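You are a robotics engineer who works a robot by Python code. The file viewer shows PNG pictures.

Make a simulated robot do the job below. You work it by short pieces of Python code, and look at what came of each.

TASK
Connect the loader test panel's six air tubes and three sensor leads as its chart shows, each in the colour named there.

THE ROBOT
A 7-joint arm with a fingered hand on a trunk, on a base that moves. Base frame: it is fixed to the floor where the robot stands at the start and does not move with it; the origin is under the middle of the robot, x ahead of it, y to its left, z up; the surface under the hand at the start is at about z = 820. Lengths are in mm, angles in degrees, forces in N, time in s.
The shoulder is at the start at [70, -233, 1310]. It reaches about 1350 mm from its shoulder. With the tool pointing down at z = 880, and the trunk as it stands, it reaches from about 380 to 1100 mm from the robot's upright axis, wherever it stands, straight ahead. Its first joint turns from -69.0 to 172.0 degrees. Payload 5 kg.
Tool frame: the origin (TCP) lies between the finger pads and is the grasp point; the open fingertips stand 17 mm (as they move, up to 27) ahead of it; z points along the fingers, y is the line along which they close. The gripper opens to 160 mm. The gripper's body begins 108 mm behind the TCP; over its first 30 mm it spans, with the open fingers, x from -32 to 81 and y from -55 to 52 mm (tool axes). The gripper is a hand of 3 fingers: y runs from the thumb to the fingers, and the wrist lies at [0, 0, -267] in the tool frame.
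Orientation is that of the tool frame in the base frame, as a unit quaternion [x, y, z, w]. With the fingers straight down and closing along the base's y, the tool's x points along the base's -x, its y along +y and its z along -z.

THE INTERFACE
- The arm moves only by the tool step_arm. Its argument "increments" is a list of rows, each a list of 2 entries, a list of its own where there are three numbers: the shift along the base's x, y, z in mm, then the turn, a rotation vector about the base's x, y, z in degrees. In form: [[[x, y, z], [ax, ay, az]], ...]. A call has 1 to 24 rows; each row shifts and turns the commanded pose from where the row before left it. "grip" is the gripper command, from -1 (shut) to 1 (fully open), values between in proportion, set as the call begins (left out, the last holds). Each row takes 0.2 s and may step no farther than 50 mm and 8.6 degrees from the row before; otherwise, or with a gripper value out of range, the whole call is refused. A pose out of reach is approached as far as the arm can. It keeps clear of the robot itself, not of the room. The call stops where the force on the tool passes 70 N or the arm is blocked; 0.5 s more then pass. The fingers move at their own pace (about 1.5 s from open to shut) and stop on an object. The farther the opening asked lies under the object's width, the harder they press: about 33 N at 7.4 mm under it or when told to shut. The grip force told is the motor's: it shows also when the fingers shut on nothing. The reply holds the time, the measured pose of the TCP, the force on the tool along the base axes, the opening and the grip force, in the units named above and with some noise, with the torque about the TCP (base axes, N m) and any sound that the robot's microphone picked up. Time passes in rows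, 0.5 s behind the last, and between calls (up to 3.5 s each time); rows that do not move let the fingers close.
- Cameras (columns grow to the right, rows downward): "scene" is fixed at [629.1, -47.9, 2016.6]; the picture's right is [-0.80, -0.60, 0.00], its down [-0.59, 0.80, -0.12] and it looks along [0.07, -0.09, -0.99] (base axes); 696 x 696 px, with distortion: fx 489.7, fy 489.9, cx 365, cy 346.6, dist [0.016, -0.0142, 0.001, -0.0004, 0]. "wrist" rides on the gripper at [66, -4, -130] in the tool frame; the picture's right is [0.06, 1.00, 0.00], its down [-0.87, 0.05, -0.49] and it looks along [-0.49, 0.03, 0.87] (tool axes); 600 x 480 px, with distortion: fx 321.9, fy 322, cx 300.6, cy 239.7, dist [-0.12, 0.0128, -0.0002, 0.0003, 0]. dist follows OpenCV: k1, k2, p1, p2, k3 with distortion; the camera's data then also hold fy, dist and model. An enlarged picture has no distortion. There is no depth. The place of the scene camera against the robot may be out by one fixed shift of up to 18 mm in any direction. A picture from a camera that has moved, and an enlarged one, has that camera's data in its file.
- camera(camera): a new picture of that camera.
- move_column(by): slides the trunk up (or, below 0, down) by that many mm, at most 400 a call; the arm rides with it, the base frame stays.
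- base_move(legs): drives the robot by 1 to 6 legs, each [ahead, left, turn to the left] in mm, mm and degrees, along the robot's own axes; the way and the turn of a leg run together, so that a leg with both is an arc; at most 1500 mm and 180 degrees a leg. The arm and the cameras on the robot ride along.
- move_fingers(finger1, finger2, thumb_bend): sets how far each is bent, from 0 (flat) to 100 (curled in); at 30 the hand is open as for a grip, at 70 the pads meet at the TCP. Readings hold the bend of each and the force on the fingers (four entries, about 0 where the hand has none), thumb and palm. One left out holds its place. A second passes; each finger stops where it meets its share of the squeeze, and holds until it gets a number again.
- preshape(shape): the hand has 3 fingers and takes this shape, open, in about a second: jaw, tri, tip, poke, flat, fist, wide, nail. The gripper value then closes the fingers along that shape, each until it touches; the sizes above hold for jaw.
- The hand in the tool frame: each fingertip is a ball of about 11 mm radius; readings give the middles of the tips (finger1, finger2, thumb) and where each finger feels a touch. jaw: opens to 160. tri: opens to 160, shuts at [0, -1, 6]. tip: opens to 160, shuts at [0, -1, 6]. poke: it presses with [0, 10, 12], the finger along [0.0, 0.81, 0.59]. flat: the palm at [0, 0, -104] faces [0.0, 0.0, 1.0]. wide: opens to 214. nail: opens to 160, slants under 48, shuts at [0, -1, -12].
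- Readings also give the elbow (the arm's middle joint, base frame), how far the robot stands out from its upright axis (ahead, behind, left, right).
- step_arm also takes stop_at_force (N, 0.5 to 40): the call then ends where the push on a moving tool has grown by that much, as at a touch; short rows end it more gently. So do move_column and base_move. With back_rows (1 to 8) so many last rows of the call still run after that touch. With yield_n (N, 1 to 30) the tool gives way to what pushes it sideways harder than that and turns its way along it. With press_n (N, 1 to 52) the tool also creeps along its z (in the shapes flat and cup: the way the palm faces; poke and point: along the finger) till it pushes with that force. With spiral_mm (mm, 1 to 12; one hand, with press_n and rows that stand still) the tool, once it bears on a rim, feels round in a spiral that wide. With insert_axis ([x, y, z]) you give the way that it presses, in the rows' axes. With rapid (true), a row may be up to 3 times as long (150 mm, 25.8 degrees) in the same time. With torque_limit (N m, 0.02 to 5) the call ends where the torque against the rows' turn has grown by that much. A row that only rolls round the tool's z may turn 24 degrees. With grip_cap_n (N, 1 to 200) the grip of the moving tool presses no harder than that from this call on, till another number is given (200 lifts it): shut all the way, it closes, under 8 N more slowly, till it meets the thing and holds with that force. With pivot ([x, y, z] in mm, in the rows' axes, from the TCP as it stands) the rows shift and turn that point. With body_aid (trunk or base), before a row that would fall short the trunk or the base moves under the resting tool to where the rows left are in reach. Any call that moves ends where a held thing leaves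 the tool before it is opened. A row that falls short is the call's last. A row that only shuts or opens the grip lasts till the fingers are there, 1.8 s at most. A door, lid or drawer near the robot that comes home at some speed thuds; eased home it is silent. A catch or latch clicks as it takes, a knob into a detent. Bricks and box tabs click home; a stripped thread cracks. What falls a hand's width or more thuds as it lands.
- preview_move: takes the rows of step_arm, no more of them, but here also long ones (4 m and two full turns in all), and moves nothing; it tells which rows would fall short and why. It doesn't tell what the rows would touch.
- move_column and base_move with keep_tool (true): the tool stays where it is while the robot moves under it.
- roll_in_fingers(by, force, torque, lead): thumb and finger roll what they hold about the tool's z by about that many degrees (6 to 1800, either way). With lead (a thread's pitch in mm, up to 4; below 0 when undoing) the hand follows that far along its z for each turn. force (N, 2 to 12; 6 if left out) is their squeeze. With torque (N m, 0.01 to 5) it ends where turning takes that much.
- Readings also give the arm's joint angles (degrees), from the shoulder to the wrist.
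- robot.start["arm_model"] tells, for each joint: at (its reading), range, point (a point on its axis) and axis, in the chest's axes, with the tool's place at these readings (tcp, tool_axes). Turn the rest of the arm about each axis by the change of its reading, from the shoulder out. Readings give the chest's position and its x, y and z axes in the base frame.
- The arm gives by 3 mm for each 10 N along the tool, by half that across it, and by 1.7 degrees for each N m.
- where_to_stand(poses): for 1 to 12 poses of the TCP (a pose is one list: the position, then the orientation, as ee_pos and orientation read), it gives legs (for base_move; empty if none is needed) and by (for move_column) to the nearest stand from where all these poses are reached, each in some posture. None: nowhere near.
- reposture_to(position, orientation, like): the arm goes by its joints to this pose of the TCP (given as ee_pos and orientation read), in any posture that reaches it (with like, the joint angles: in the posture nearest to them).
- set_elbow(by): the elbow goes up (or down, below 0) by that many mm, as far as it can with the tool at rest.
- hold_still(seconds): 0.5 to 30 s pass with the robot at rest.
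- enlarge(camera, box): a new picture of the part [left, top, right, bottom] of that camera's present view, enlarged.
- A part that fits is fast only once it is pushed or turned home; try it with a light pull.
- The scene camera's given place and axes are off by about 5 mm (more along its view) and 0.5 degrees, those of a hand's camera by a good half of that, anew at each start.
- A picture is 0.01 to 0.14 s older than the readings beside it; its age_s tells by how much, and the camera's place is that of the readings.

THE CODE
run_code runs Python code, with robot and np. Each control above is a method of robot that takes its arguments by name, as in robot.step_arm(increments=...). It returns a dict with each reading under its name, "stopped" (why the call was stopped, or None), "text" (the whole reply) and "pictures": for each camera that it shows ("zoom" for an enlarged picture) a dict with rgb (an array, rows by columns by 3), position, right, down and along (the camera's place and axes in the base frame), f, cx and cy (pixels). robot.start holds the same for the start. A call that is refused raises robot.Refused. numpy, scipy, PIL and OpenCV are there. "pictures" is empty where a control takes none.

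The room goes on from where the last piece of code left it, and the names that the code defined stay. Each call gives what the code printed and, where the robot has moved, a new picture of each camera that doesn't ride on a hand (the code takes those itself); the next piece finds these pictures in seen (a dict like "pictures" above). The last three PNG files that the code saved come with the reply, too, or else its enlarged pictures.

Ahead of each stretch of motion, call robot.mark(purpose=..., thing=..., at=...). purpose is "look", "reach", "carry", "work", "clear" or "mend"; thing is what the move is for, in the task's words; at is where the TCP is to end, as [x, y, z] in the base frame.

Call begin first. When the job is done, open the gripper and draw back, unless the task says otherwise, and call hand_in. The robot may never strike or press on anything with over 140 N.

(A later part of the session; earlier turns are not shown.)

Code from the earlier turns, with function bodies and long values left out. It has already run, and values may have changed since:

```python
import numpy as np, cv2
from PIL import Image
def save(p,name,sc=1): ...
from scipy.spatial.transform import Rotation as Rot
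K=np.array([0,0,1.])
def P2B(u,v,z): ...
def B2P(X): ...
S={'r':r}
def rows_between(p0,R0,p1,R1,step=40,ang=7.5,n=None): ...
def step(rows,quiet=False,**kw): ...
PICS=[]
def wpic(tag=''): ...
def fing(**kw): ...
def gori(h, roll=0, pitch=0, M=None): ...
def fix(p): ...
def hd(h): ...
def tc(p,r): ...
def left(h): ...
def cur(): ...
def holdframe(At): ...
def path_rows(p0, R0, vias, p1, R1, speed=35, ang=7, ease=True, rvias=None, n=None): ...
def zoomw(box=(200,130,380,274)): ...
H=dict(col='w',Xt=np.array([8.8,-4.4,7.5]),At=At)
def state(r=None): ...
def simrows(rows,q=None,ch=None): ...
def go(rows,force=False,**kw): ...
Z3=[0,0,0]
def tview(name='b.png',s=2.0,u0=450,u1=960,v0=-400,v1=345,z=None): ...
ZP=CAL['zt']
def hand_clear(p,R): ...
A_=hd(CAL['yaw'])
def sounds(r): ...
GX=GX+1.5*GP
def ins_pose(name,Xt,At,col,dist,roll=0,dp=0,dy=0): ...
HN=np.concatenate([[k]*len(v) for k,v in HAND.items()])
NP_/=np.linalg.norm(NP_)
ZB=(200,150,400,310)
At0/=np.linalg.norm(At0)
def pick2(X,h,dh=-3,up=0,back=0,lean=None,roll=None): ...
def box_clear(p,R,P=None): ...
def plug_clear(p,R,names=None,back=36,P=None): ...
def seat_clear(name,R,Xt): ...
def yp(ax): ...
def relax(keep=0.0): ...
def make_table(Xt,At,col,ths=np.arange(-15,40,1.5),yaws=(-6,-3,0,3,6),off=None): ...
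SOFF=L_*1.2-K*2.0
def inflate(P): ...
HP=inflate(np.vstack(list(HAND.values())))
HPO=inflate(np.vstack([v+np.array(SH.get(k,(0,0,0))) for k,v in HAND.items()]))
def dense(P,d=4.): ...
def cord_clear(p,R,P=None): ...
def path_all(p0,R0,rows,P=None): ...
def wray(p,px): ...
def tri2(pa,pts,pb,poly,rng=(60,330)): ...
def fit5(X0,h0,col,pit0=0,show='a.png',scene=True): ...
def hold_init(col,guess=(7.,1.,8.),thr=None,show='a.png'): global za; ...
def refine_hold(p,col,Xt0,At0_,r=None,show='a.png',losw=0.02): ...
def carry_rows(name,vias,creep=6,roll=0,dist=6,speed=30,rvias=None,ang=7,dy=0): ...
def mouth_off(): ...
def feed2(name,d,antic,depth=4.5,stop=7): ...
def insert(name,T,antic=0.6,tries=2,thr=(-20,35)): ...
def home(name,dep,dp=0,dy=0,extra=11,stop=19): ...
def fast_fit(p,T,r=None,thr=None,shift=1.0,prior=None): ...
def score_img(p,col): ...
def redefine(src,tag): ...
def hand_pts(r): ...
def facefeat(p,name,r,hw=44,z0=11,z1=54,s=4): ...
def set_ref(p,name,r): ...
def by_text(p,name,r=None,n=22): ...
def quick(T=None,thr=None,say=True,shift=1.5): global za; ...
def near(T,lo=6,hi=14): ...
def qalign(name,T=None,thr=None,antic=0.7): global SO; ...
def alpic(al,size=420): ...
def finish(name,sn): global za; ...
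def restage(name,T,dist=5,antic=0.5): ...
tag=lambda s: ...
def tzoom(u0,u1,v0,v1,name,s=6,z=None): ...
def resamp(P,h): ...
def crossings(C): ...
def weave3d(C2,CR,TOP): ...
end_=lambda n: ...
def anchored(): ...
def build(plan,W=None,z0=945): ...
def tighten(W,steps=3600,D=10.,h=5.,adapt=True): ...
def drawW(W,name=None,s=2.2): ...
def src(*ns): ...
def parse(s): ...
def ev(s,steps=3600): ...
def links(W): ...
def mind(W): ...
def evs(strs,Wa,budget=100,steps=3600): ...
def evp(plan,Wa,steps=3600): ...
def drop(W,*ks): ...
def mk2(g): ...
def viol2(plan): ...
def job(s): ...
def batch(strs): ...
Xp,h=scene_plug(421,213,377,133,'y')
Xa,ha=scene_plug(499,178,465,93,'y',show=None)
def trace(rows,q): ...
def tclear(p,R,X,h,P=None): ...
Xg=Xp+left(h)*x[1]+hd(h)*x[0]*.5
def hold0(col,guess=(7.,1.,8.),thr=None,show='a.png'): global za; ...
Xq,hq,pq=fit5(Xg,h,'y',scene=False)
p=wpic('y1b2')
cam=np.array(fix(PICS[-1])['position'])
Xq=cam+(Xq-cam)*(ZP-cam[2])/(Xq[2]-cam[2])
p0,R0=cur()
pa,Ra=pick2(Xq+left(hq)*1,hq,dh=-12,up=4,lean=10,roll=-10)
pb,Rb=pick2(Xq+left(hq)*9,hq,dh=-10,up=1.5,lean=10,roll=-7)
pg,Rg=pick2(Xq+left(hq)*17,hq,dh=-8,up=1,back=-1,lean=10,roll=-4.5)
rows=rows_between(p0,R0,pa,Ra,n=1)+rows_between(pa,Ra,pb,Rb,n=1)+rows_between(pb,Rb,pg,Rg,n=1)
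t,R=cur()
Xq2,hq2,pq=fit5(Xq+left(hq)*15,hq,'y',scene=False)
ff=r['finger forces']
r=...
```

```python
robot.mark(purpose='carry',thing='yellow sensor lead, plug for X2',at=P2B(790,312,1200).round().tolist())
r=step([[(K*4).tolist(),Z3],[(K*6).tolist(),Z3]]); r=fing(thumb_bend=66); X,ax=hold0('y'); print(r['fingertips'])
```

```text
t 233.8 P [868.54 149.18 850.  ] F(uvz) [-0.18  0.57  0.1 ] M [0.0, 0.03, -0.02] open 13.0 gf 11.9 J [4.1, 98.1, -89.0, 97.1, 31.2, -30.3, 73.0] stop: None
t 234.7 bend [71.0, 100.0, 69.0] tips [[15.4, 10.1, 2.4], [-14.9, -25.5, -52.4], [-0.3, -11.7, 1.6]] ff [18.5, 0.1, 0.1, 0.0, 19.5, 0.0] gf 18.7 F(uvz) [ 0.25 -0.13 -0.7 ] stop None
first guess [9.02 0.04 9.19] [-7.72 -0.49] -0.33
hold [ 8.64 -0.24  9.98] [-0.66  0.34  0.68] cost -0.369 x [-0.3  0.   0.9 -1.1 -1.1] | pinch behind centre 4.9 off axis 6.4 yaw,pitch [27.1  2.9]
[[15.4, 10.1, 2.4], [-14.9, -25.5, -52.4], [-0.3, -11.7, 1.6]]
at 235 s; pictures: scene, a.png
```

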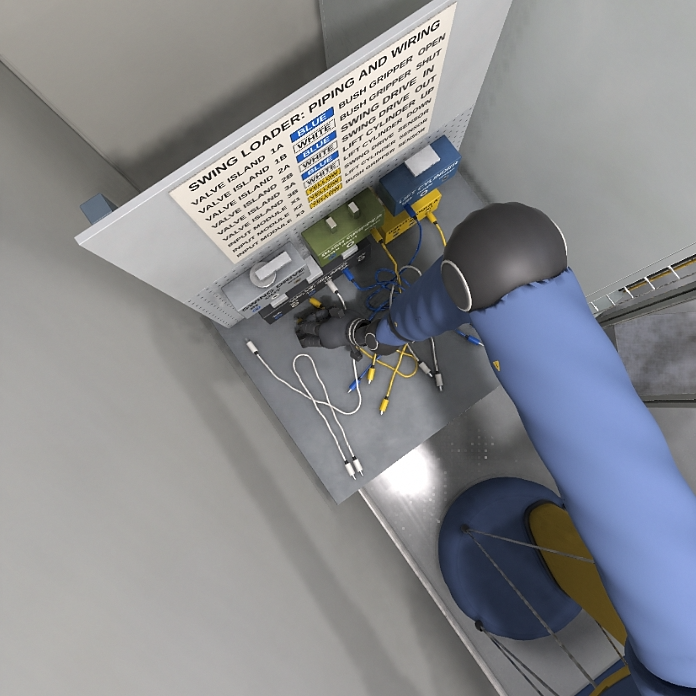

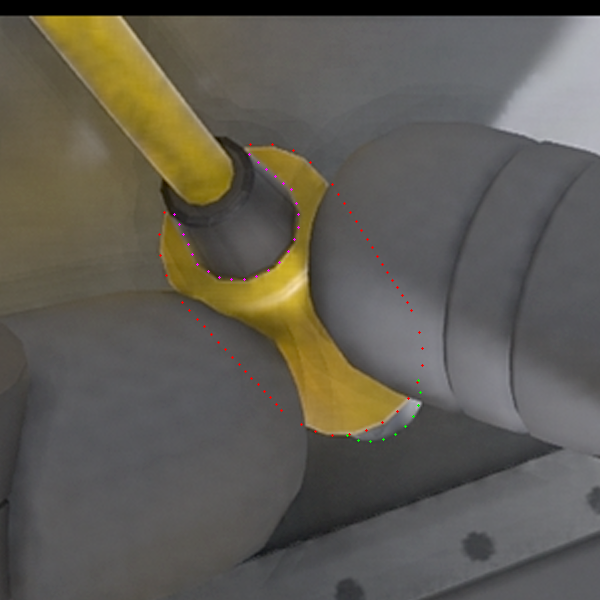

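```python
def hpose(X,hrel,pitch,roll=0):
    R=gori(hrel-17.5,roll,pitch,holdframe(H['At'])); return X-R.apply(H['Xt']),R
p0,R0=cur(); print(yp(R0.apply(H['At'])))
for (h1,t1,u,v,z,h2,t2) in ((75,35,470,300,1270,125,30),(65,30,470,300,1270,115,25),(80,40,480,300,1280,135,35)):
    pm,Rm=hpose(P2B(790,312,1200),h1,t1); pa,Ra=hpose(P2B(u,v,z),h2,t2)
    print(h1,t1,h2,t2,hand_clear(pm,Rm)['wall'],hand_clear(pa,Ra)['wall'])
    rr=path_rows(p0,R0,[P2B(850,215,885),P2B(820,285,1000)],pm,Rm,speed=45); q2=trace(rr,None)
    p=p0.copy();R=R0;o=[]
    for d,rv in rr: p=p+d;R=Rot.from_rotvec(np.radians(rv))*R; o.append((box_clear(p,R,HP)[0],round(hand_clear(p,R)['tab']),round(B2P(p+R.apply(HP))[:,0].max()),round(B2P(p+R.apply([0,0,-267]))[0])))
    print(o)
    q2=trace(path_rows(pm,Rm,[],pa,Ra,speed=45),q2); print('  back')
    pb,Rb=ins_pose('X2',H['Xt'],At0,'y',6,-15,0,0)
    rr=path_rows(pa,Ra,[P2B(620,60,1130),P2B(760,-200,950)],pb,Rb,speed=45,ang=8,rvias=[(.55,Rb)]); print(len(rr)); trace(rr,q2)
```

```text
[27.05  2.88]
75 35 125 30 47.2 43.5
     [  4.  98. -89.  98.  34. -30.  70.] 46 134 [ 649.  -53. 1536.]
     [  5. 101. -87. 102.  48. -22.  55.] 36 145 [ 646.  -55. 1565.]
     [  5. 107. -89. 104.  61.  -9.  48.] 23 135 [ 635.  -59. 1624.]
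     [  6. 113. -91. 102.  73.   6.  48.] 11 153 [ 616.  -66. 1681.]
     [  6. 114. -91. 102.  75.   7.  48.] 9 151 [ 614.  -67. 1688.]
[(36.5, 15, 875, 708), (44.1, 34, 868, 704), (49.8, 62, 862, 702), (55.9, 94, 856, 702), (69.0, 130, 851, 704), (63.0, 169, 849, 712), (61.5, 209, 850, 723), (60.8, 248, 852, 735), (77.7, 287, 854, 747), (99, 324, 855, 761), (99, 338, 856, 767)]
     [  5. 115. -91. 103.  75.  11.  47.] 9 157 [ 611.  -65. 1696.]
     [  1. 119. -88. 110.  77.  27.  41.] 7 192 [ 597.  -47. 1738.]
     [ -4. 125. -82. 117.  74.  41.  34.] 10 193 [ 577.  -13. 1783.]
     [ -8. 128. -78. 121.  71.  47.  29.] 13 173 [ 566.   12. 1805.]
  back
26
     [ -7. 128. -82. 122.  71.  44.  30.] 13 193 [ 564.    9. 1808.]
     [ -7. 129. -95. 128.  72.  30.  31.] 12 252 [ 559.   -0. 1814.]
     [  -7.  128. -104.  133.   72.   15.   35.] 11 208 [ 560.   -6. 1812.]
     [  -8.  127. -107.  137.   70.   -3.   41.] 7 195 [ 565.   -4. 1805.]
     [ -12.  127. -104.  139.   63.  -23.   55.] 5 213 [ 571.   15. 1797.]
     [-21. 128. -93. 138.  42. -40.  85.] 6 218 [ 577.   72. 1787.]
     [-27. 122. -90. 130.  33. -41. 101.] 14 215 [ 607.   75. 1731.]
     [-27. 110. -95. 115.  37. -37. 101.] 29 142 [ 640.   20. 1640.]
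     [-25. 105. -90.  98.  26. -29. 110.] 41 126 [ 649.   -6. 1591.]
     [-25. 104. -89.  96.  25. -27. 111.] 41 110 [ 649.   -9. 1585.]
65 30 115 25 45.7 50.9
     [  5.  98. -88.  98.  33. -30.  70.] 46 135 [ 649.  -53. 1537.]
     [  6. 102. -86. 104.  43. -26.  57.] 40 152 [ 645.  -56. 1574.]
     [  6. 109. -87. 108.  55. -16.  49.] 29 156 [ 629.  -62. 1645.]
     [  7. 117. -90. 110.  65.  -4.  47.] 19 190 [ 601.  -70. 1719.]
     [  7. 119. -90. 110.  66.  -3.  47.] 18 190 [ 596.  -72. 1728.]
[(36.7, 15, 875, 707), (45.3, 35, 867, 700), (52.0, 63, 860, 696), (58.8, 95, 853, 692), (71.9, 132, 848, 691), (67.4, 172, 845, 694), (70.5, 212, 842, 699), (73.1, 253, 841, 705), (90.9, 293, 841, 712), (99, 333, 841, 720), (99, 349, 842, 723)]
     [  6. 119. -90. 111.  67.   1.  46.] 17 201 [ 593.  -70. 1736.]
     [  3. 124. -90. 118.  69.  18.  39.] 15 225 [ 575.  -53. 1777.]
     [ -2. 129. -86. 124.  67.  32.  31.] 17 206 [ 552.  -21. 1820.]
     [ -5. 132. -82. 128.  65.  38.  27.] 15 191 [ 540.    1. 1841.]
  back
25
     [ -5. 132. -85. 129.  66.  35.  27.] 15 209 [ 538.   -2. 1842.]
     [ -4. 132. -97. 133.  67.  22.  30.] 11 252 [ 537.  -13. 1842.]
     [  -4.  131. -105.  138.   67.    6.   35.] 6 216 [ 543.  -19. 1833.]
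     [  -6.  129. -107.  140.   64.  -13.   44.] 4 213 [ 553.  -14. 1820.]
     [ -11.  128. -101.  140.   53.  -32.   64.] 4 235 [ 565.   17. 1807.]
     [-23. 128. -86. 136.  27. -43. 102.] 8 200 [ 576.   90. 1786.]
     [-23. 118. -95. 125.  34. -40.  99.] 19 194 [ 619.   41. 1705.]
     [-23. 108. -96. 109.  33. -35. 104.] 35 134 [ 643.   -0. 1621.]
     [-21. 104. -92.  96.  24. -27. 110.] 43 110 [ 648.  -16. 1588.]
     [-21. 104. -92.  96.  24. -27. 110.] 43 110 [ 648.  -16. 1588.]
80 40 135 35 48.1 34.1
     [  4.  98. -89.  98.  35. -30.  69.] 46 134 [ 649.  -53. 1534.]
     [  4. 100. -88. 100.  51. -21.  54.] 33 141 [ 647.  -54. 1555.]
     [  4. 105. -90. 100.  67.  -6.  48.] 17 124 [ 640.  -58. 1602.]
     [  5. 110. -91.  97.  80.  10.  49.] 4 125 [ 628.  -63. 1646.]
     [  7. 110. -92.  96.  81.  12.  49.] 3 128 [ 625.  -69. 1651.]
[(36.5, 15, 876, 708), (43.5, 34, 868, 705), (48.7, 60, 863, 704), (54.5, 92, 857, 706), (67.1, 128, 853, 711), (59.2, 166, 853, 721), (56.6, 203, 855, 734), (54.4, 241, 858, 749), (69.4, 278, 860, 766), (93.0, 312, 862, 782), (99, 326, 863, 789)]
     [  8. 111. -93.  97.  81.  16.  48.] 3 132 [ 623.  -72. 1658.]
     [  6. 115. -89. 103.  81.  35.  45.] 3 154 [ 610.  -66. 1698.]
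     [  1. 120. -81. 110.  77.  52.  40.] 7 174 [ 596.  -39. 1742.]
     [ -3. 123. -75. 114.  73.  58.  36.] 11 148 [ 587.  -18. 1766.]
  back
27
     [ -3. 123. -79. 115.  73.  55.  36.] 11 170 [ 583.  -18. 1772.]
     [ -4. 126. -93. 121.  74.  40.  35.] 10 252 [ 571.  -21. 1792.]
     [  -4.  127. -103.  127.   73.   24.   37.] 11 205 [ 566.  -23. 1800.]
     [  -5.  127. -109.  133.   71.    7.   41.] 11 182 [ 565.  -21. 1801.]
     [  -8.  126. -108.  137.   66.  -14.   50.] 7 193 [ 568.   -9. 1798.]
     [ -14.  127. -100.  139.   51.  -34.   71.] 5 231 [ 574.   29. 1793.]
     [-24. 126. -87. 134.  27. -43. 104.] 10 205 [ 588.   85. 1767.]
     [-24. 114. -96. 121.  36. -39.  99.] 23 167 [ 629.   29. 1677.]
     [-23. 106. -94. 104.  30. -32. 107.] 40 138 [ 646.   -5. 1608.]
     [-22. 104. -91.  96.  24. -27. 110.] 43 110 [ 648.  -14. 1588.]
at 235 s; pictures: none, as the robot has not moved
```

```python
TB=make_table(H['Xt'],H['At'],'y',ths=np.arange(-12,48,1.5))
p0,R0=cur(); pm,Rm=hpose(P2B(790,312,1200),75,35)
rows=path_rows(p0,R0,[P2B(850,215,885),P2B(820,285,1000)],pm,Rm,speed=42)
robot.mark(purpose='work',thing='yellow sensor lead: draw it out from under the other cords',at=pm.round().tolist())
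r=go(rows); quick(TB,(-12,30)); tview('b.png'); print(r['finger forces'],sounds(r))
```

```text
sim: rows 12 margin 9 clear 132 ok True end [  6. 114. -91. 102.  75.   7.  48.] elbow [ 614.  -67. 1688.]
t 237.6 P [ 793.64  301.61 1207.4 ] F(uvz) [-0.01 -0.63 -0.9 ] M [-0.01, 0.04, 0.04] open 11.2 gf 18.5 J [9.5, 113.9, -93.0, 101.9, 73.1, 8.5, 47.3] stop: None
quick: Xt [ 8.7  -0.05  9.92] th [2.67 0.02] cost -0.32 yaw,pitch [49.5 37.7]
[17.5, 0.0, 0.0, 0.1, 19.1, 0.0] []
at 238 s; pictures: scene, b.png
```

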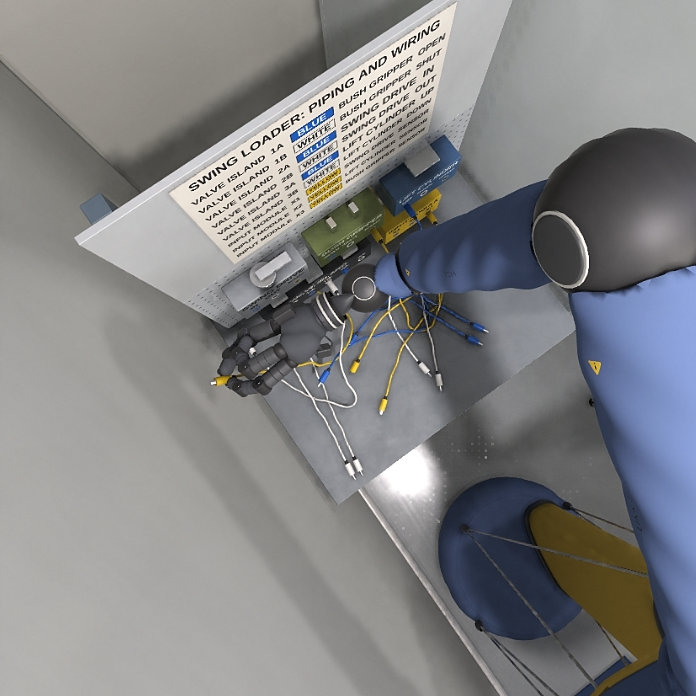

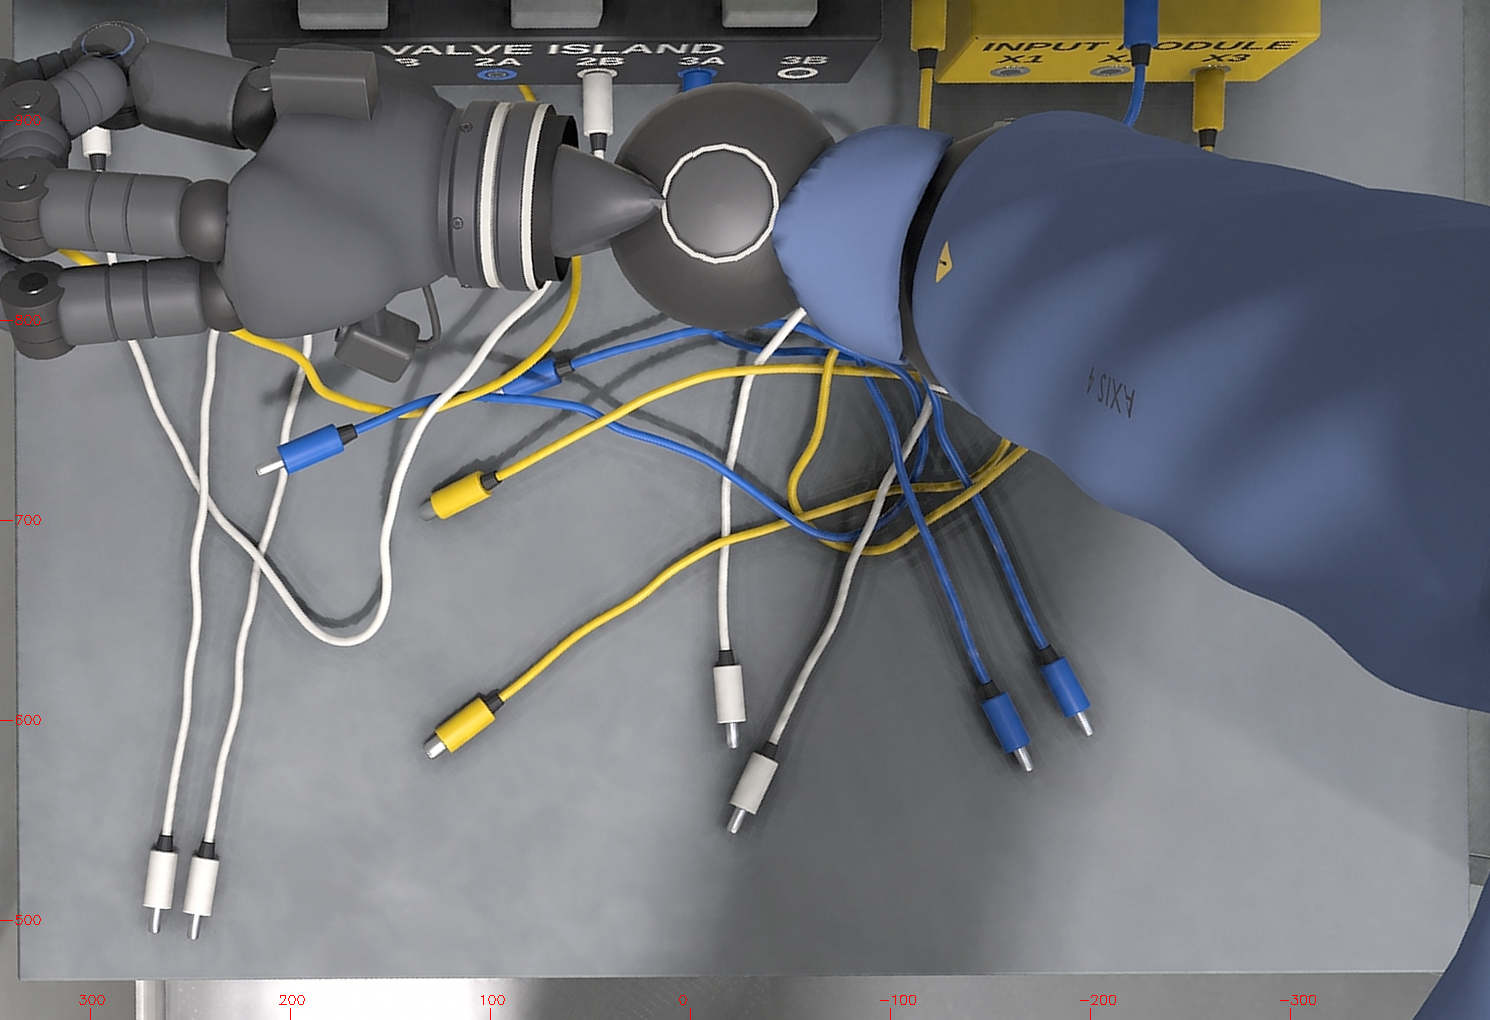

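```python
a=tzoom(680,940,0,260,'a.png',s=4.5); quick(TB,(-12,30))
```

```text
quick: Xt [ 8.69 -0.07  9.9 ] th [3. 0.] cost -0.33 yaw,pitch [49.1 38.1]
at 238 s; pictures: a.png
```

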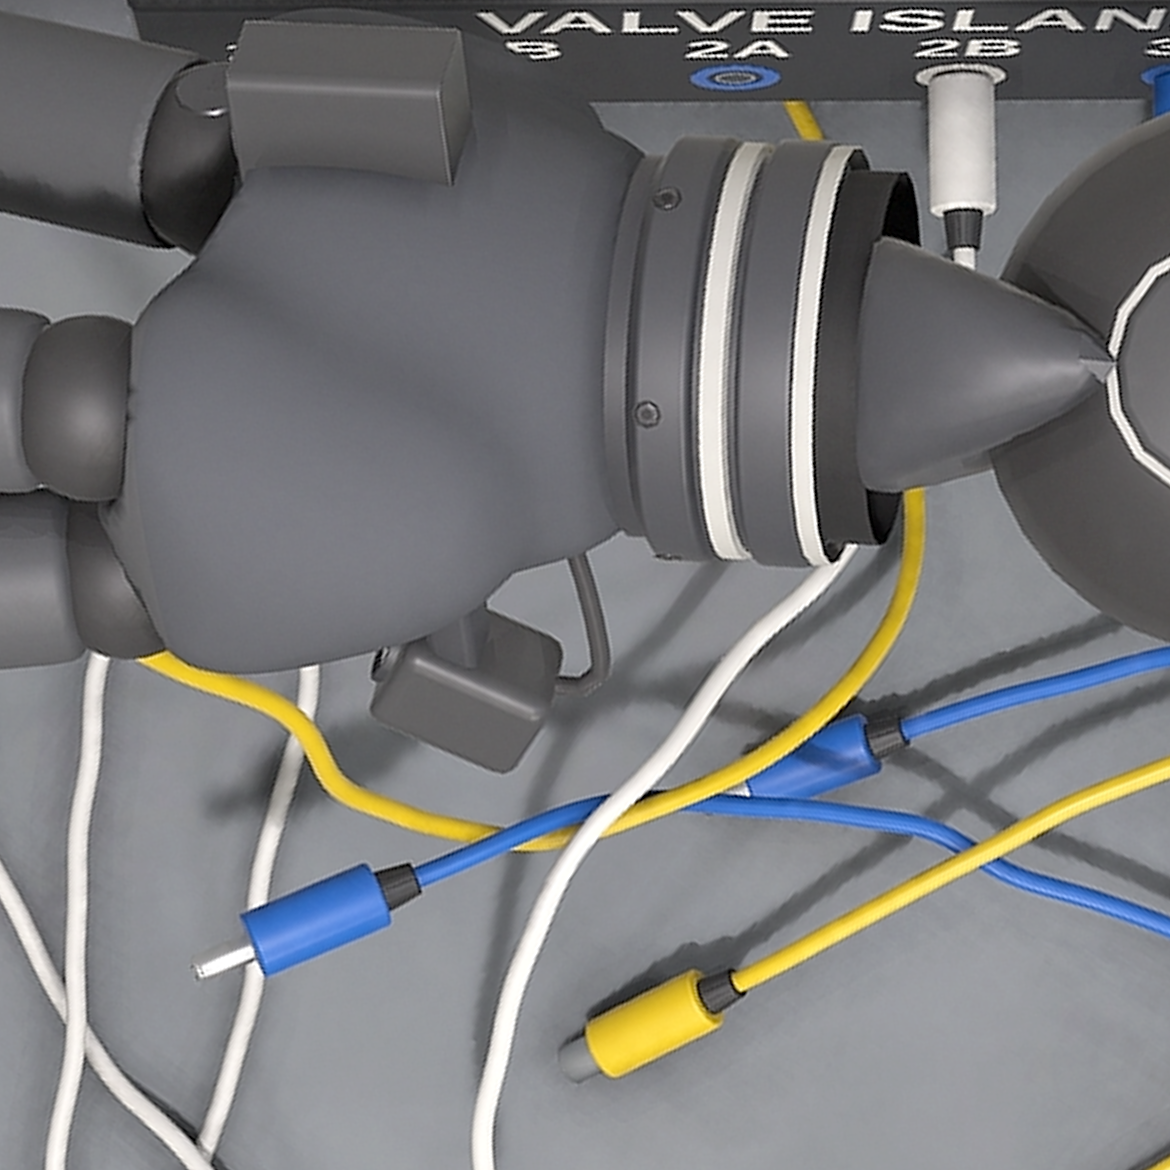

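```python
p0,R0=cur(); pa,Ra=hpose(P2B(800,325,1385),78,42); rows=path_rows(p0,R0,[],pa,Ra,speed=32); print(hand_clear(pa,Ra)); q2=trace(rows,None)
pb,Rb=ins_pose('X2',H['Xt'],At0,'y',6,-15,0,0)
rr=path_rows(pa,Ra,[P2B(700,100,1150),P2B(760,-200,950)],pb,Rb,speed=45,ang=8,rvias=[(.55,Rb)]); print(len(rr)); trace(rr,q2)
o=simrows(rows)
if min(x[1] for x in o)>4 and hand_clear(pa,Ra)['wall']>25:
    robot.mark(purpose='work',thing='yellow sensor lead: draw it out from under the other cords',at=pa.round().tolist())
    r=go(rows); quick(TB,(-12,30)); tview('b.png'); print(r['finger forces'],sounds(r))
```

```text
{'box': np.float64(218.1), 'wall': np.float64(34.7), 'tab': np.float64(513.1)}
     [ 10. 115. -93. 102.  73.   9.  48.] 11 148 [ 607.  -82. 1700.]
     [ 10. 122. -90. 104.  73.  11.  53.] 11 135 [ 577.  -90. 1760.]
     [ 11. 127. -88. 104.  74.  13.  58.] 10 125 [ 550.  -96. 1802.]
     [ 11. 127. -88. 104.  74.  13.  58.] 10 125 [ 550.  -96. 1802.]
22
     [ 10. 129. -90. 108.  72.  10.  56.] 12 154 [ 542.  -93. 1815.]
     [  6. 133. -96. 126.  65.  -7.  52.] 14 248 [ 521.  -72. 1850.]
     [  1. 133. -97. 135.  56. -25.  57.] 9 253 [ 526.  -41. 1853.]
     [-10. 133. -88. 137.  36. -39.  83.] 7 253 [ 540.   31. 1844.]
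     [-23. 130. -80. 132.  13. -38. 114.] 12 192 [ 565.   98. 1804.]
     [-21. 119. -93. 123.  28. -37. 103.] 21 210 [ 614.   38. 1718.]
     [-21. 107. -98. 109.  33. -35. 103.] 35 131 [ 643.   -7. 1621.]
     [-19. 104. -93.  96.  23. -27. 110.] 43 109 [ 648.  -21. 1590.]
     [-19. 104. -93.  96.  23. -27. 110.] 43 109 [ 648.  -21. 1590.]
sim: rows 7 margin 10 clear 125 ok True end [ 11. 127. -88. 104.  74.  13.  58.] elbow [ 550.  -96. 1802.]
t 240.1 P [ 806.41  315.29 1395.8 ] F(uvz) [0.07 0.13 0.5 ] M [0.01, 0.02, 0.02] open 11.0 gf 18.4 J [15.6, 127.7, -88.8, 104.1, 69.7, 15.1, 56.8] stop: None
quick: Xt [ 8.74 -0.01  9.88] th [4.06 0.  ] cost -0.34 yaw,pitch [45.7 42.9]
[17.2, 0.0, 0.1, 0.0, 19.1, 0.1] ['heard: thud']
at 241 s; pictures: scene, b.png
```

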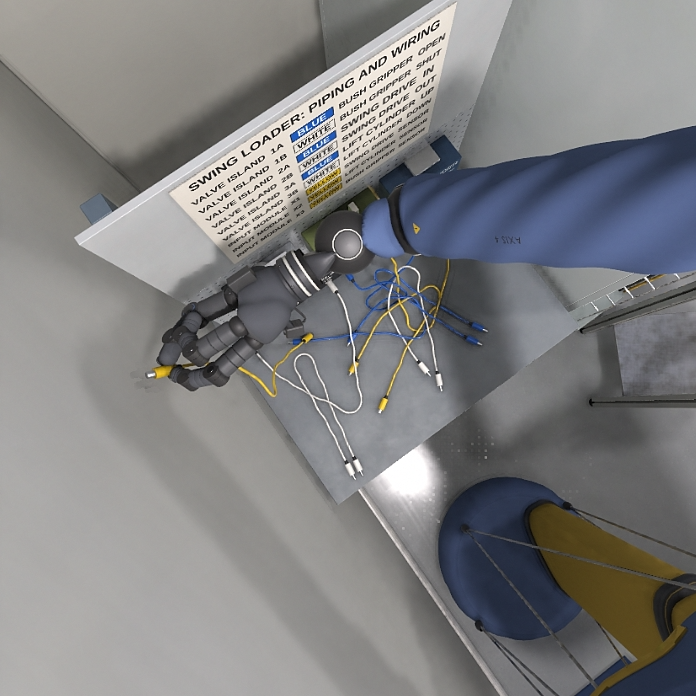

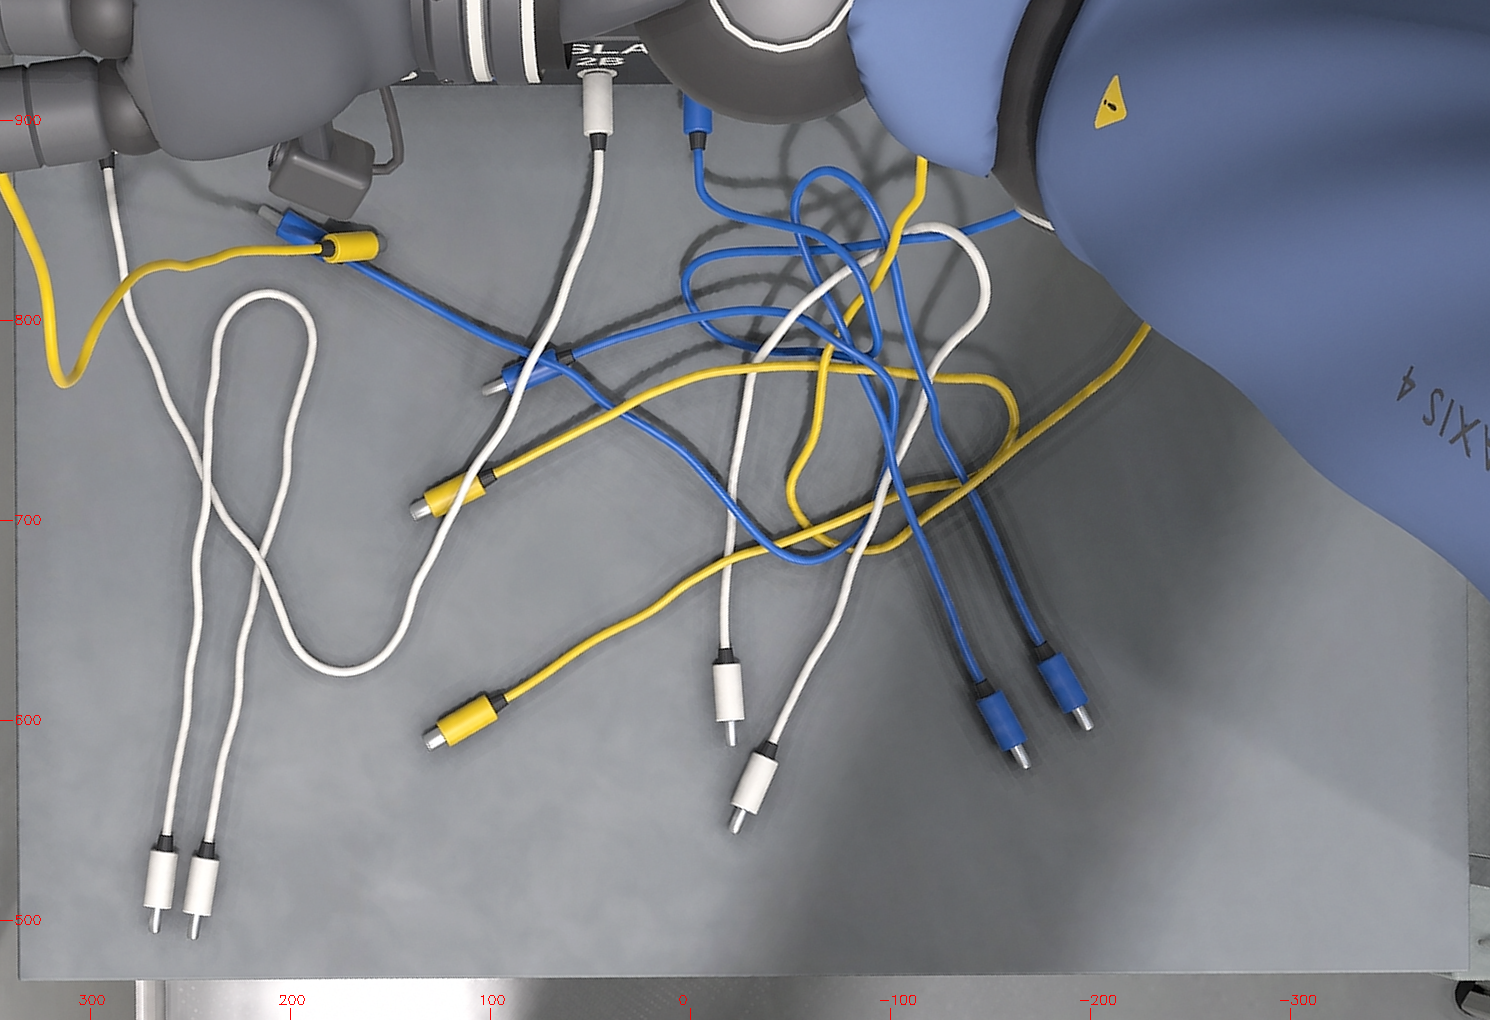

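```python
p0,R0=cur(); t,R,X,ax=quick(TB,(-12,30)); print(B2P(X))
rows0=None
for roll in (-12,-16,-20):
    for cr in (0,5,10):
        At=Rot.from_rotvec(-NP_*np.radians(cr)).apply(H['At']); pb,Rb=ins_pose('X2',H['Xt'],At,'y',-10,roll,0,0)
        print(roll,cr,'seat',seat_clear('X2',Rb,H['Xt']),plug_clear(pb,Rb,P=HP),'open',plug_clear(pb-A_*6,Rb),cord_clear(pb,Rb,HP),round(hand_clear(pb,Rb)['wall']),round(hand_clear(pb,Rb)['tab']))
pm,Rm=hpose(P2B(600,150,1385),78,35); pb,Rb=ins_pose('X2',H['Xt'],H['At'],'y',6,-16,0,0)
r1=path_rows(p0,R0,[P2B(720,225,1388)],pm,Rm,speed=36); q2=trace(r1,None)
r2=path_rows(pm,Rm,[P2B(660,20,1180),P2B(735,-190,1000),P2B(800,-205,915)],pb,Rb,speed=42,ang=8,rvias=[(.62,Rb)]); print(len(r2)); trace(r2,q2); path_all(pm,Rm,r2,HP)
```

```text
quick: Xt [8.68 0.03 9.87] th [3.7 0. ] cost -0.34 yaw,pitch [46.  42.6]
[ 802.11  325.39 1386.58]
-12 0 seat 9.3 {'X3': (3.5, 'thmid'), 'UP': (14.4, 'palm')} open {'X3': (5.6, 'thmid'), 'UP': (19.9, 'palm')} {'X3': (5, 'thd'), 'UP': (1, 'f1p')} 118 47
-12 5 seat 6.7 {'X3': (5.0, 'thmid'), 'UP': (3.6, 'palm')} open {'X3': (6.4, 'thmid'), 'UP': (7.8, 'palm')} {'X3': (7, 'thd'), 'UP': (4, 'f1p')} 118 48
-12 10 seat 2.3 {'X3': (6.4, 'thtip'), 'UP': (-1.3, 'palm')} open {'X3': (7.3, 'thmid'), 'UP': (1.7, 'palm')} {'X3': (9, 'thd'), 'UP': (1, 'f1p')} 118 49
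-16 0 seat 9.3 {'X3': (6.2, 'thmid'), 'UP': (16.0, 'palm')} open {'X3': (7.9, 'thmid'), 'UP': (21.1, 'palm')} {'X3': (7, 'thd'), 'UP': (1, 'f1p')} 121 47
-16 5 seat 6.8 {'X3': (7.9, 'thmid'), 'UP': (6.3, 'palm')} open {'X3': (9.0, 'thmid'), 'UP': (9.6, 'palm')} {'X3': (10, 'thd'), 'UP': (0, 'f1p')} 122 48
-16 10 seat 2.0 {'X3': (8.6, 'thtip'), 'UP': (1.1, 'palm')} open {'X3': (10.2, 'thmid'), 'UP': (4.1, 'palm')} {'X3': (12, 'thd'), 'UP': (1, 'f1p')} 122 48
-20 0 seat 8.8 {'X3': (9.2, 'thmid'), 'UP': (22.0, 'palm')} open {'X3': (10.5, 'thmid')} {'X3': (10, 'thd'), 'UP': (3, 'f2p')} 125 46
-20 5 seat 6.3 {'X3': (10.3, 'thtip'), 'UP': (15.4, 'palm')} open {'X3': (11.8, 'thmid'), 'UP': (17.3, 'palm')} {'X3': (12, 'thd'), 'UP': (1, 'f2p')} 126 47
-20 10 seat 1.0 {'X3': (11.0, 'thtip'), 'UP': (11.0, 'palm')} open {'X3': (12.7, 'thtip'), 'UP': (14.0, 'palm')} {'X3': (15, 'thd'), 'UP': (2, 'f1p')} 126 47
     [ 16. 129. -91. 106.  71.  16.  56.] 13 138 [ 537. -122. 1805.]
     [  16.  134. -100.  115.   75.   19.   50.] 9 187 [ 502. -133. 1844.]
     [  15.  139. -110.  124.   79.   24.   44.] 5 160 [ 465. -138. 1882.]
     [  14.  142. -114.  129.   80.   28.   41.] 4 140 [ 447. -138. 1899.]
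19
     [  14.  141. -116.  130.   78.   24.   40.] 6 136 [ 454. -134. 1894.]
     [  12.  135. -122.  135.   72.    4.   37.] 9 134 [ 494. -126. 1857.]
     [  11.  129. -122.  137.   66.  -18.   43.] 7 148 [ 534. -114. 1814.]
     [   4.  125. -116.  133.   50.  -37.   65.] 11 157 [ 565.  -77. 1785.]
     [  -0.  118. -112.  124.   34.  -41.   87.] 20 148 [ 600.  -57. 1726.]
     [   2.  107. -113.  110.   30.  -40.   94.] 34 127 [ 632.  -67. 1628.]
     [   4.  104. -110.   97.   22.  -32.  101.] 37 126 [ 639.  -69. 1594.]
     [   4.  104. -110.   97.   22.  -32.  101.] 37 126 [ 639.  -69. 1594.]
0 [ 610.  133. 1372.] box (99, None) wall 218 tab 512 {} {}
1 [ 618.  116. 1334.] box (99, None) wall 234 tab 478 {} {}
2 [ 627.   98. 1299.] box (99, None) wall 250 tab 446 {} {}
3 [ 636.   79. 1264.] box (99, None) wall 268 tab 413 {} {}
4 [ 645.   58. 1231.] box (99, None) wall 285 tab 382 {} {}
5 [ 654.   35. 1200.] box (99, None) wall 279 tab 353 {} {}
6 [ 663.   12. 1170.] box (99, None) wall 268 tab 327 {} {}
7 [ 673.  -17. 1144.] box (99, None) wall 253 tab 302 {} {}
8 [ 684.  -49. 1119.] box (99, None) wall 237 tab 280 {} {}
9 [ 695.  -82. 1096.] box (99, None) wall 221 tab 258 {} {}
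10 [ 707. -115. 1074.] box (99, None) wall 199 tab 234 {} {}
11 [ 718. -147. 1049.] box (99, None) wall 174 tab 210 {} {}
12 [ 729. -175. 1021.] box (99, None) wall 145 tab 182 {} {}
13 [ 740. -195.  987.] box (99, None) wall 125 tab 148 {} {}
14 [ 762. -202.  952.] box (99, None) wall 118 tab 113 {} {}
15 [ 790. -205.  922.] box (99, None) wall 116 tab 83 {} {}
16 [ 826. -205.  901.] box (78.3, 'f2m') wall 116 tab 62 {} {'UP': (21, 'f2m')}
17 [ 866. -201.  889.] box (36.9, 'f2m') wall 119 tab 49 {'X3': (20.0, 'thtip')} {'X3': (15, 'thd'), 'UP': (1, 'f1mid')}
18 [ 882. -199.  886.] box (21.1, 'f2m') wall 121 tab 47 {'X3': (11.4, 'thtip')} {'X3': (9, 'thd'), 'UP': (3, 'f1p')}
at 241 s; pictures: 629_zoom.png
```

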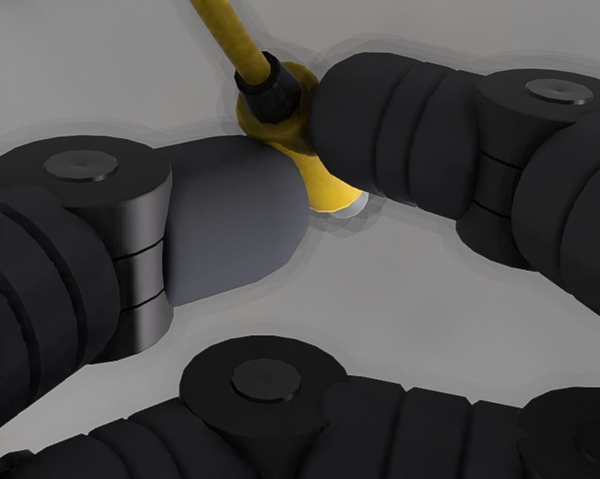

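```python
p0,R0=cur(); pm,Rm=hpose(P2B(603,152,1385),72,35)
At=Rot.from_rotvec(-NP_*np.radians(4)).apply(H['At']); pb,Rb=ins_pose('X2',H['Xt'],At,'y',7,-19,0,0); pb=pb+SOFF-K*.8
r1=path_rows(p0,R0,[P2B(720,225,1388)],pm,Rm,speed=34)
r2=path_rows(pm,Rm,[P2B(655,30,1180),P2B(735,-195,1000),P2B(800,-215,915)],pb,Rb,speed=42,ang=8,rvias=[(.62,Rb)])
robot.mark(purpose='carry',thing='yellow sensor lead to X2',at=pb.round().tolist())
r=go(r1+r2); d=qalign('X2',TB); Image.fromarray(alpic(S['al'],600)).save('a.png'); state(); tview('b.png')
```

```text
sim: rows 28 margin 4 clear 115 ok True end [  -3.  105. -103.   97.   16.  -28.  103.] elbow [ 641.  -52. 1601.]
t 249.0 P [ 880.07 -198.65  884.4 ] F(uvz) [-0.25  0.45 -0.9 ] M [-0.02, -0.08, 0.02] open 10.9 gf 17.2 J [5.0, 104.9, -108.3, 96.8, 15.2, -27.6, 101.0] stop: None
quick: Xt [8.89 0.08 9.83] th [ 7.52 -0.  ] cost -0.41 yaw,pitch [ 0.4 -0.2]
socket by text 0.74 off [ 0.   -0.15 -1.68] socket-tip [9.48 0.3  1.29]
J [5.0, 104.9, -108.3, 96.8, 15.2, -27.6, 101.0] elbow [ 630.  -63. 1605.] cl 115 P [ 880.07 -198.65  884.4 ] base [-137.3, 61.5, 63.1] ff [16.8, 0.0, 0.1, 0.1, 18.3, 0.1] stop None []
at 249 s; pictures: scene, a.png, b.png
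```

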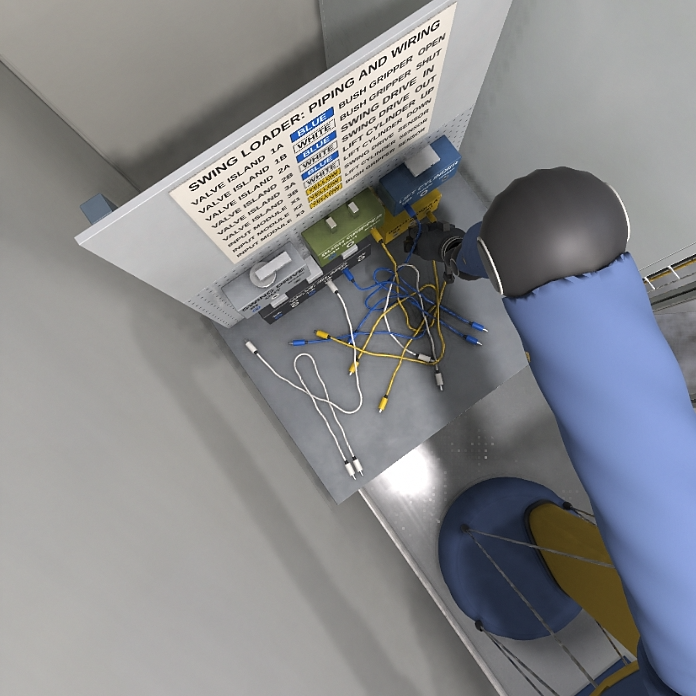

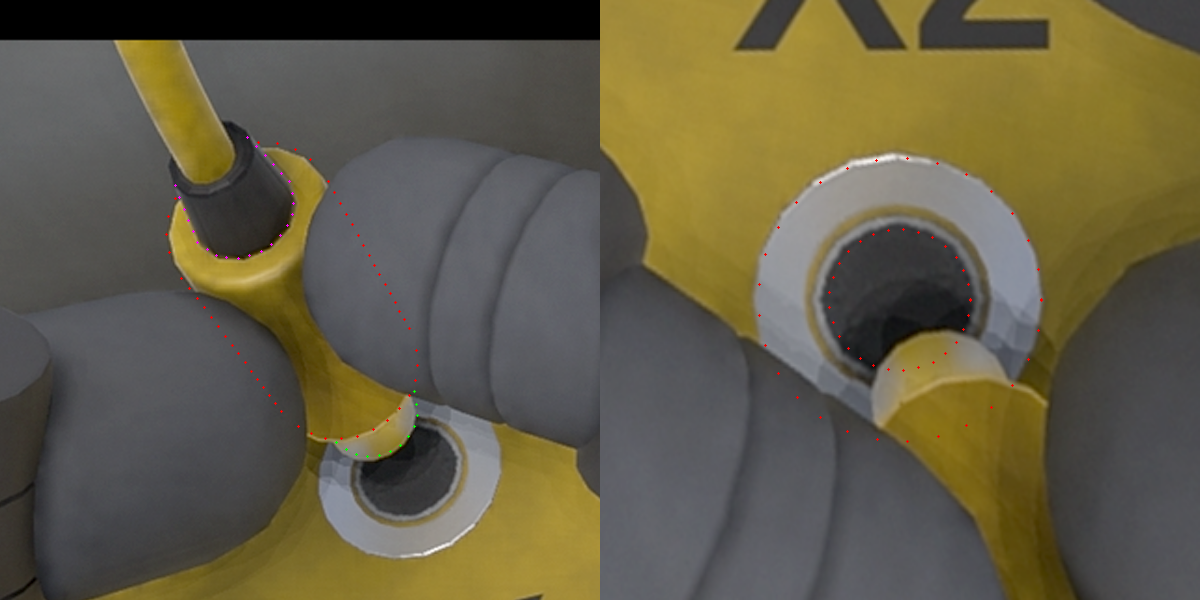

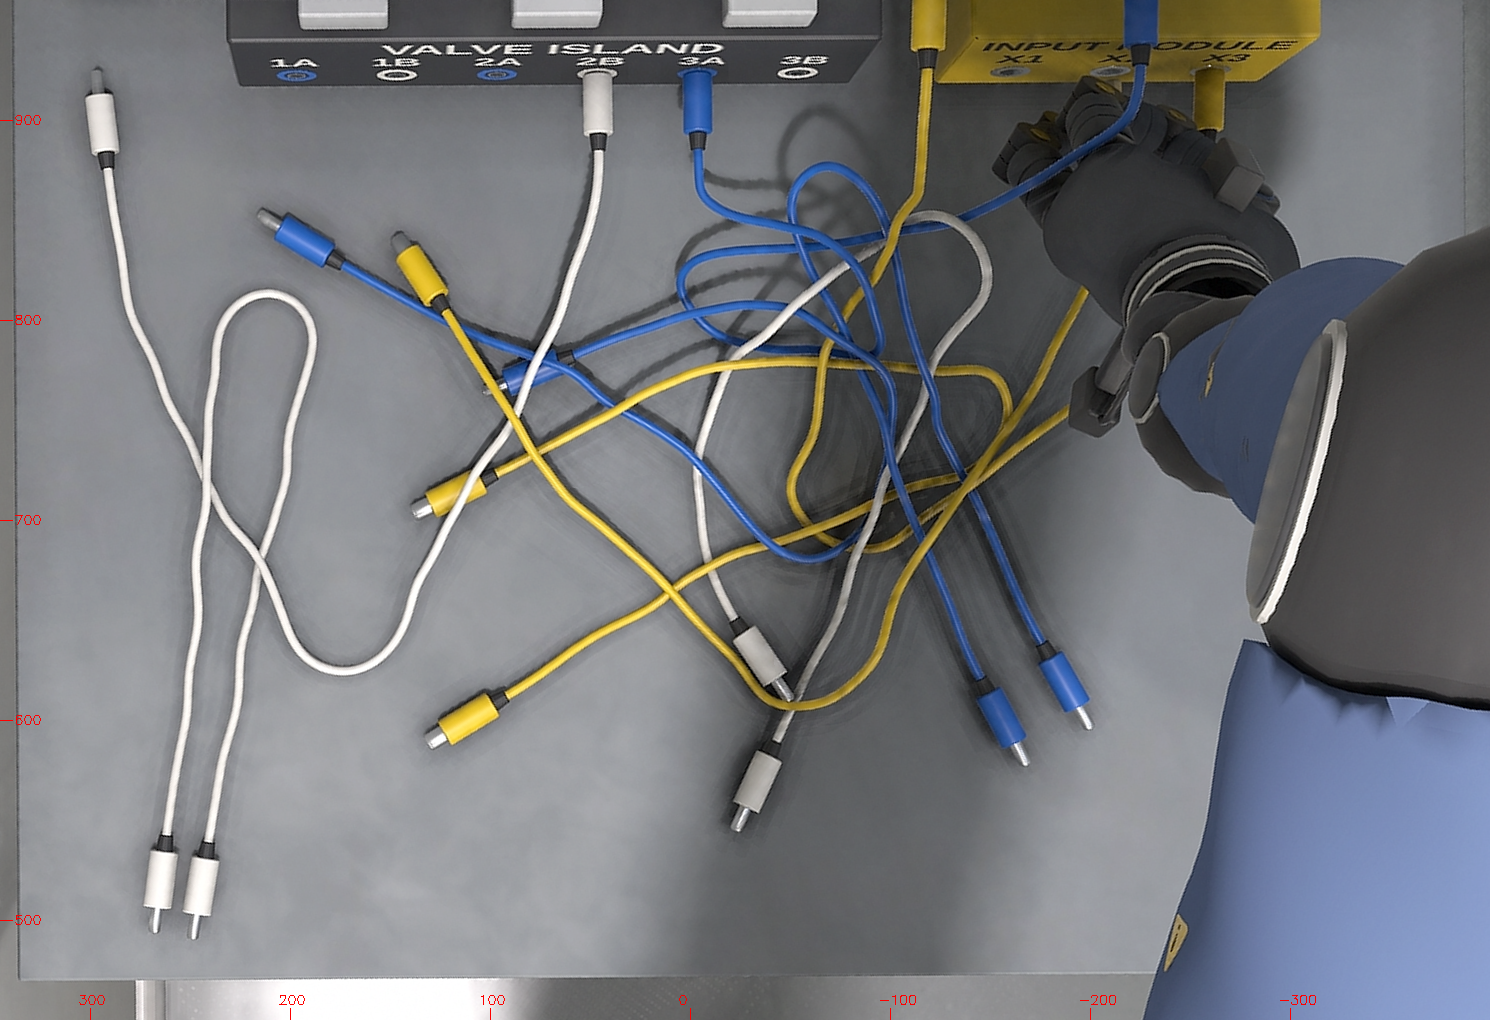

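```python
robot.mark(purpose='work',thing='yellow sensor lead into X2',at=(cur()[0]+A_*19).round().tolist())
sn=insert('X2',TB,antic=0.3); finish('X2',sn)
```

```text
quick: Xt [8.89 0.08 9.83] th [ 7.52 -0.  ] cost -0.42 yaw,pitch [ 0.4 -0.2]
socket by text 0.74 off [ 0.   -0.15 -1.68] socket-tip [9.48 0.3  1.29]
t 250.3 P [ 883.11 -198.01  885.3 ] F(uvz) [-1.75 -0.45 -0.6 ] M [-0.01, -0.06, 0.01] open 11.0 gf 18.3 J [5.1, 104.9, -107.9, 96.4, 14.2, -27.1, 101.6] stop: stopped in row 4: the force on the tool changed by as much as was asked; the commanded pose now lies on the row's line, as far along as the tool got
   hand down by 0.2 ff [17.0, 0.0, 0.1, 0.1, 19.4, 0.0] []
quick: Xt [8.03 0.87 8.71] th [18.04  2.93] cost -0.38 yaw,pitch [ 3.5 10. ]
socket by text 0.77 off [ 0.    0.83 -1.93] socket-tip [ 4.63 -1.88 -3.82]
   axis at face (left,up) [2.17 4.64] depth -4.6
t 251.6 P [ 885.48 -198.2   882.6 ] F(uvz) [-3.68  1.04  0.5 ] M [-0.05, -0.13, 0.08] open 10.9 gf 19.1 J [5.7, 105.6, -106.2, 95.3, 9.4, -22.1, 104.8] stop: stopped in row 4: the force on the tool changed by as much as was asked; the commanded pose now lies on the row's line, as far along as the tool got
   hand down by 3.4 ff [17.5, 0.0, 0.0, 0.0, 19.7, 0.1] []
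quick: Xt [ 9.07 -0.24  9.74] th [12. -0.] cost -0.41 yaw,pitch [-2.5  0.7]
socket by text 0.75 off [ 0.   -0.71 -2.17] socket-tip [5.24 1.   3.41]
   axis at face (left,up) [-1.23 -3.34] depth -5.2
t 252.2 P [ 883.76 -199.06  883.3 ] F(uvz) [-0.79 -0.15 -0.4 ] M [-0.06, -0.19, 0.04] open 10.9 gf 19.0 J [5.7, 105.7, -106.3, 95.5, 9.5, -22.3, 104.7] stop: None
snap None
J [5.7, 105.7, -106.3, 95.5, 9.5, -22.3, 104.7] elbow [ 631.  -63. 1613.] cl 98 P [ 883.76 -199.06  883.3 ] base [-137.3, 61.5, 63.1] ff [17.1, 0.0, 0.0, 0.0, 19.6, 0.1] stop None []
at 252 s; pictures: scene, a.png
```

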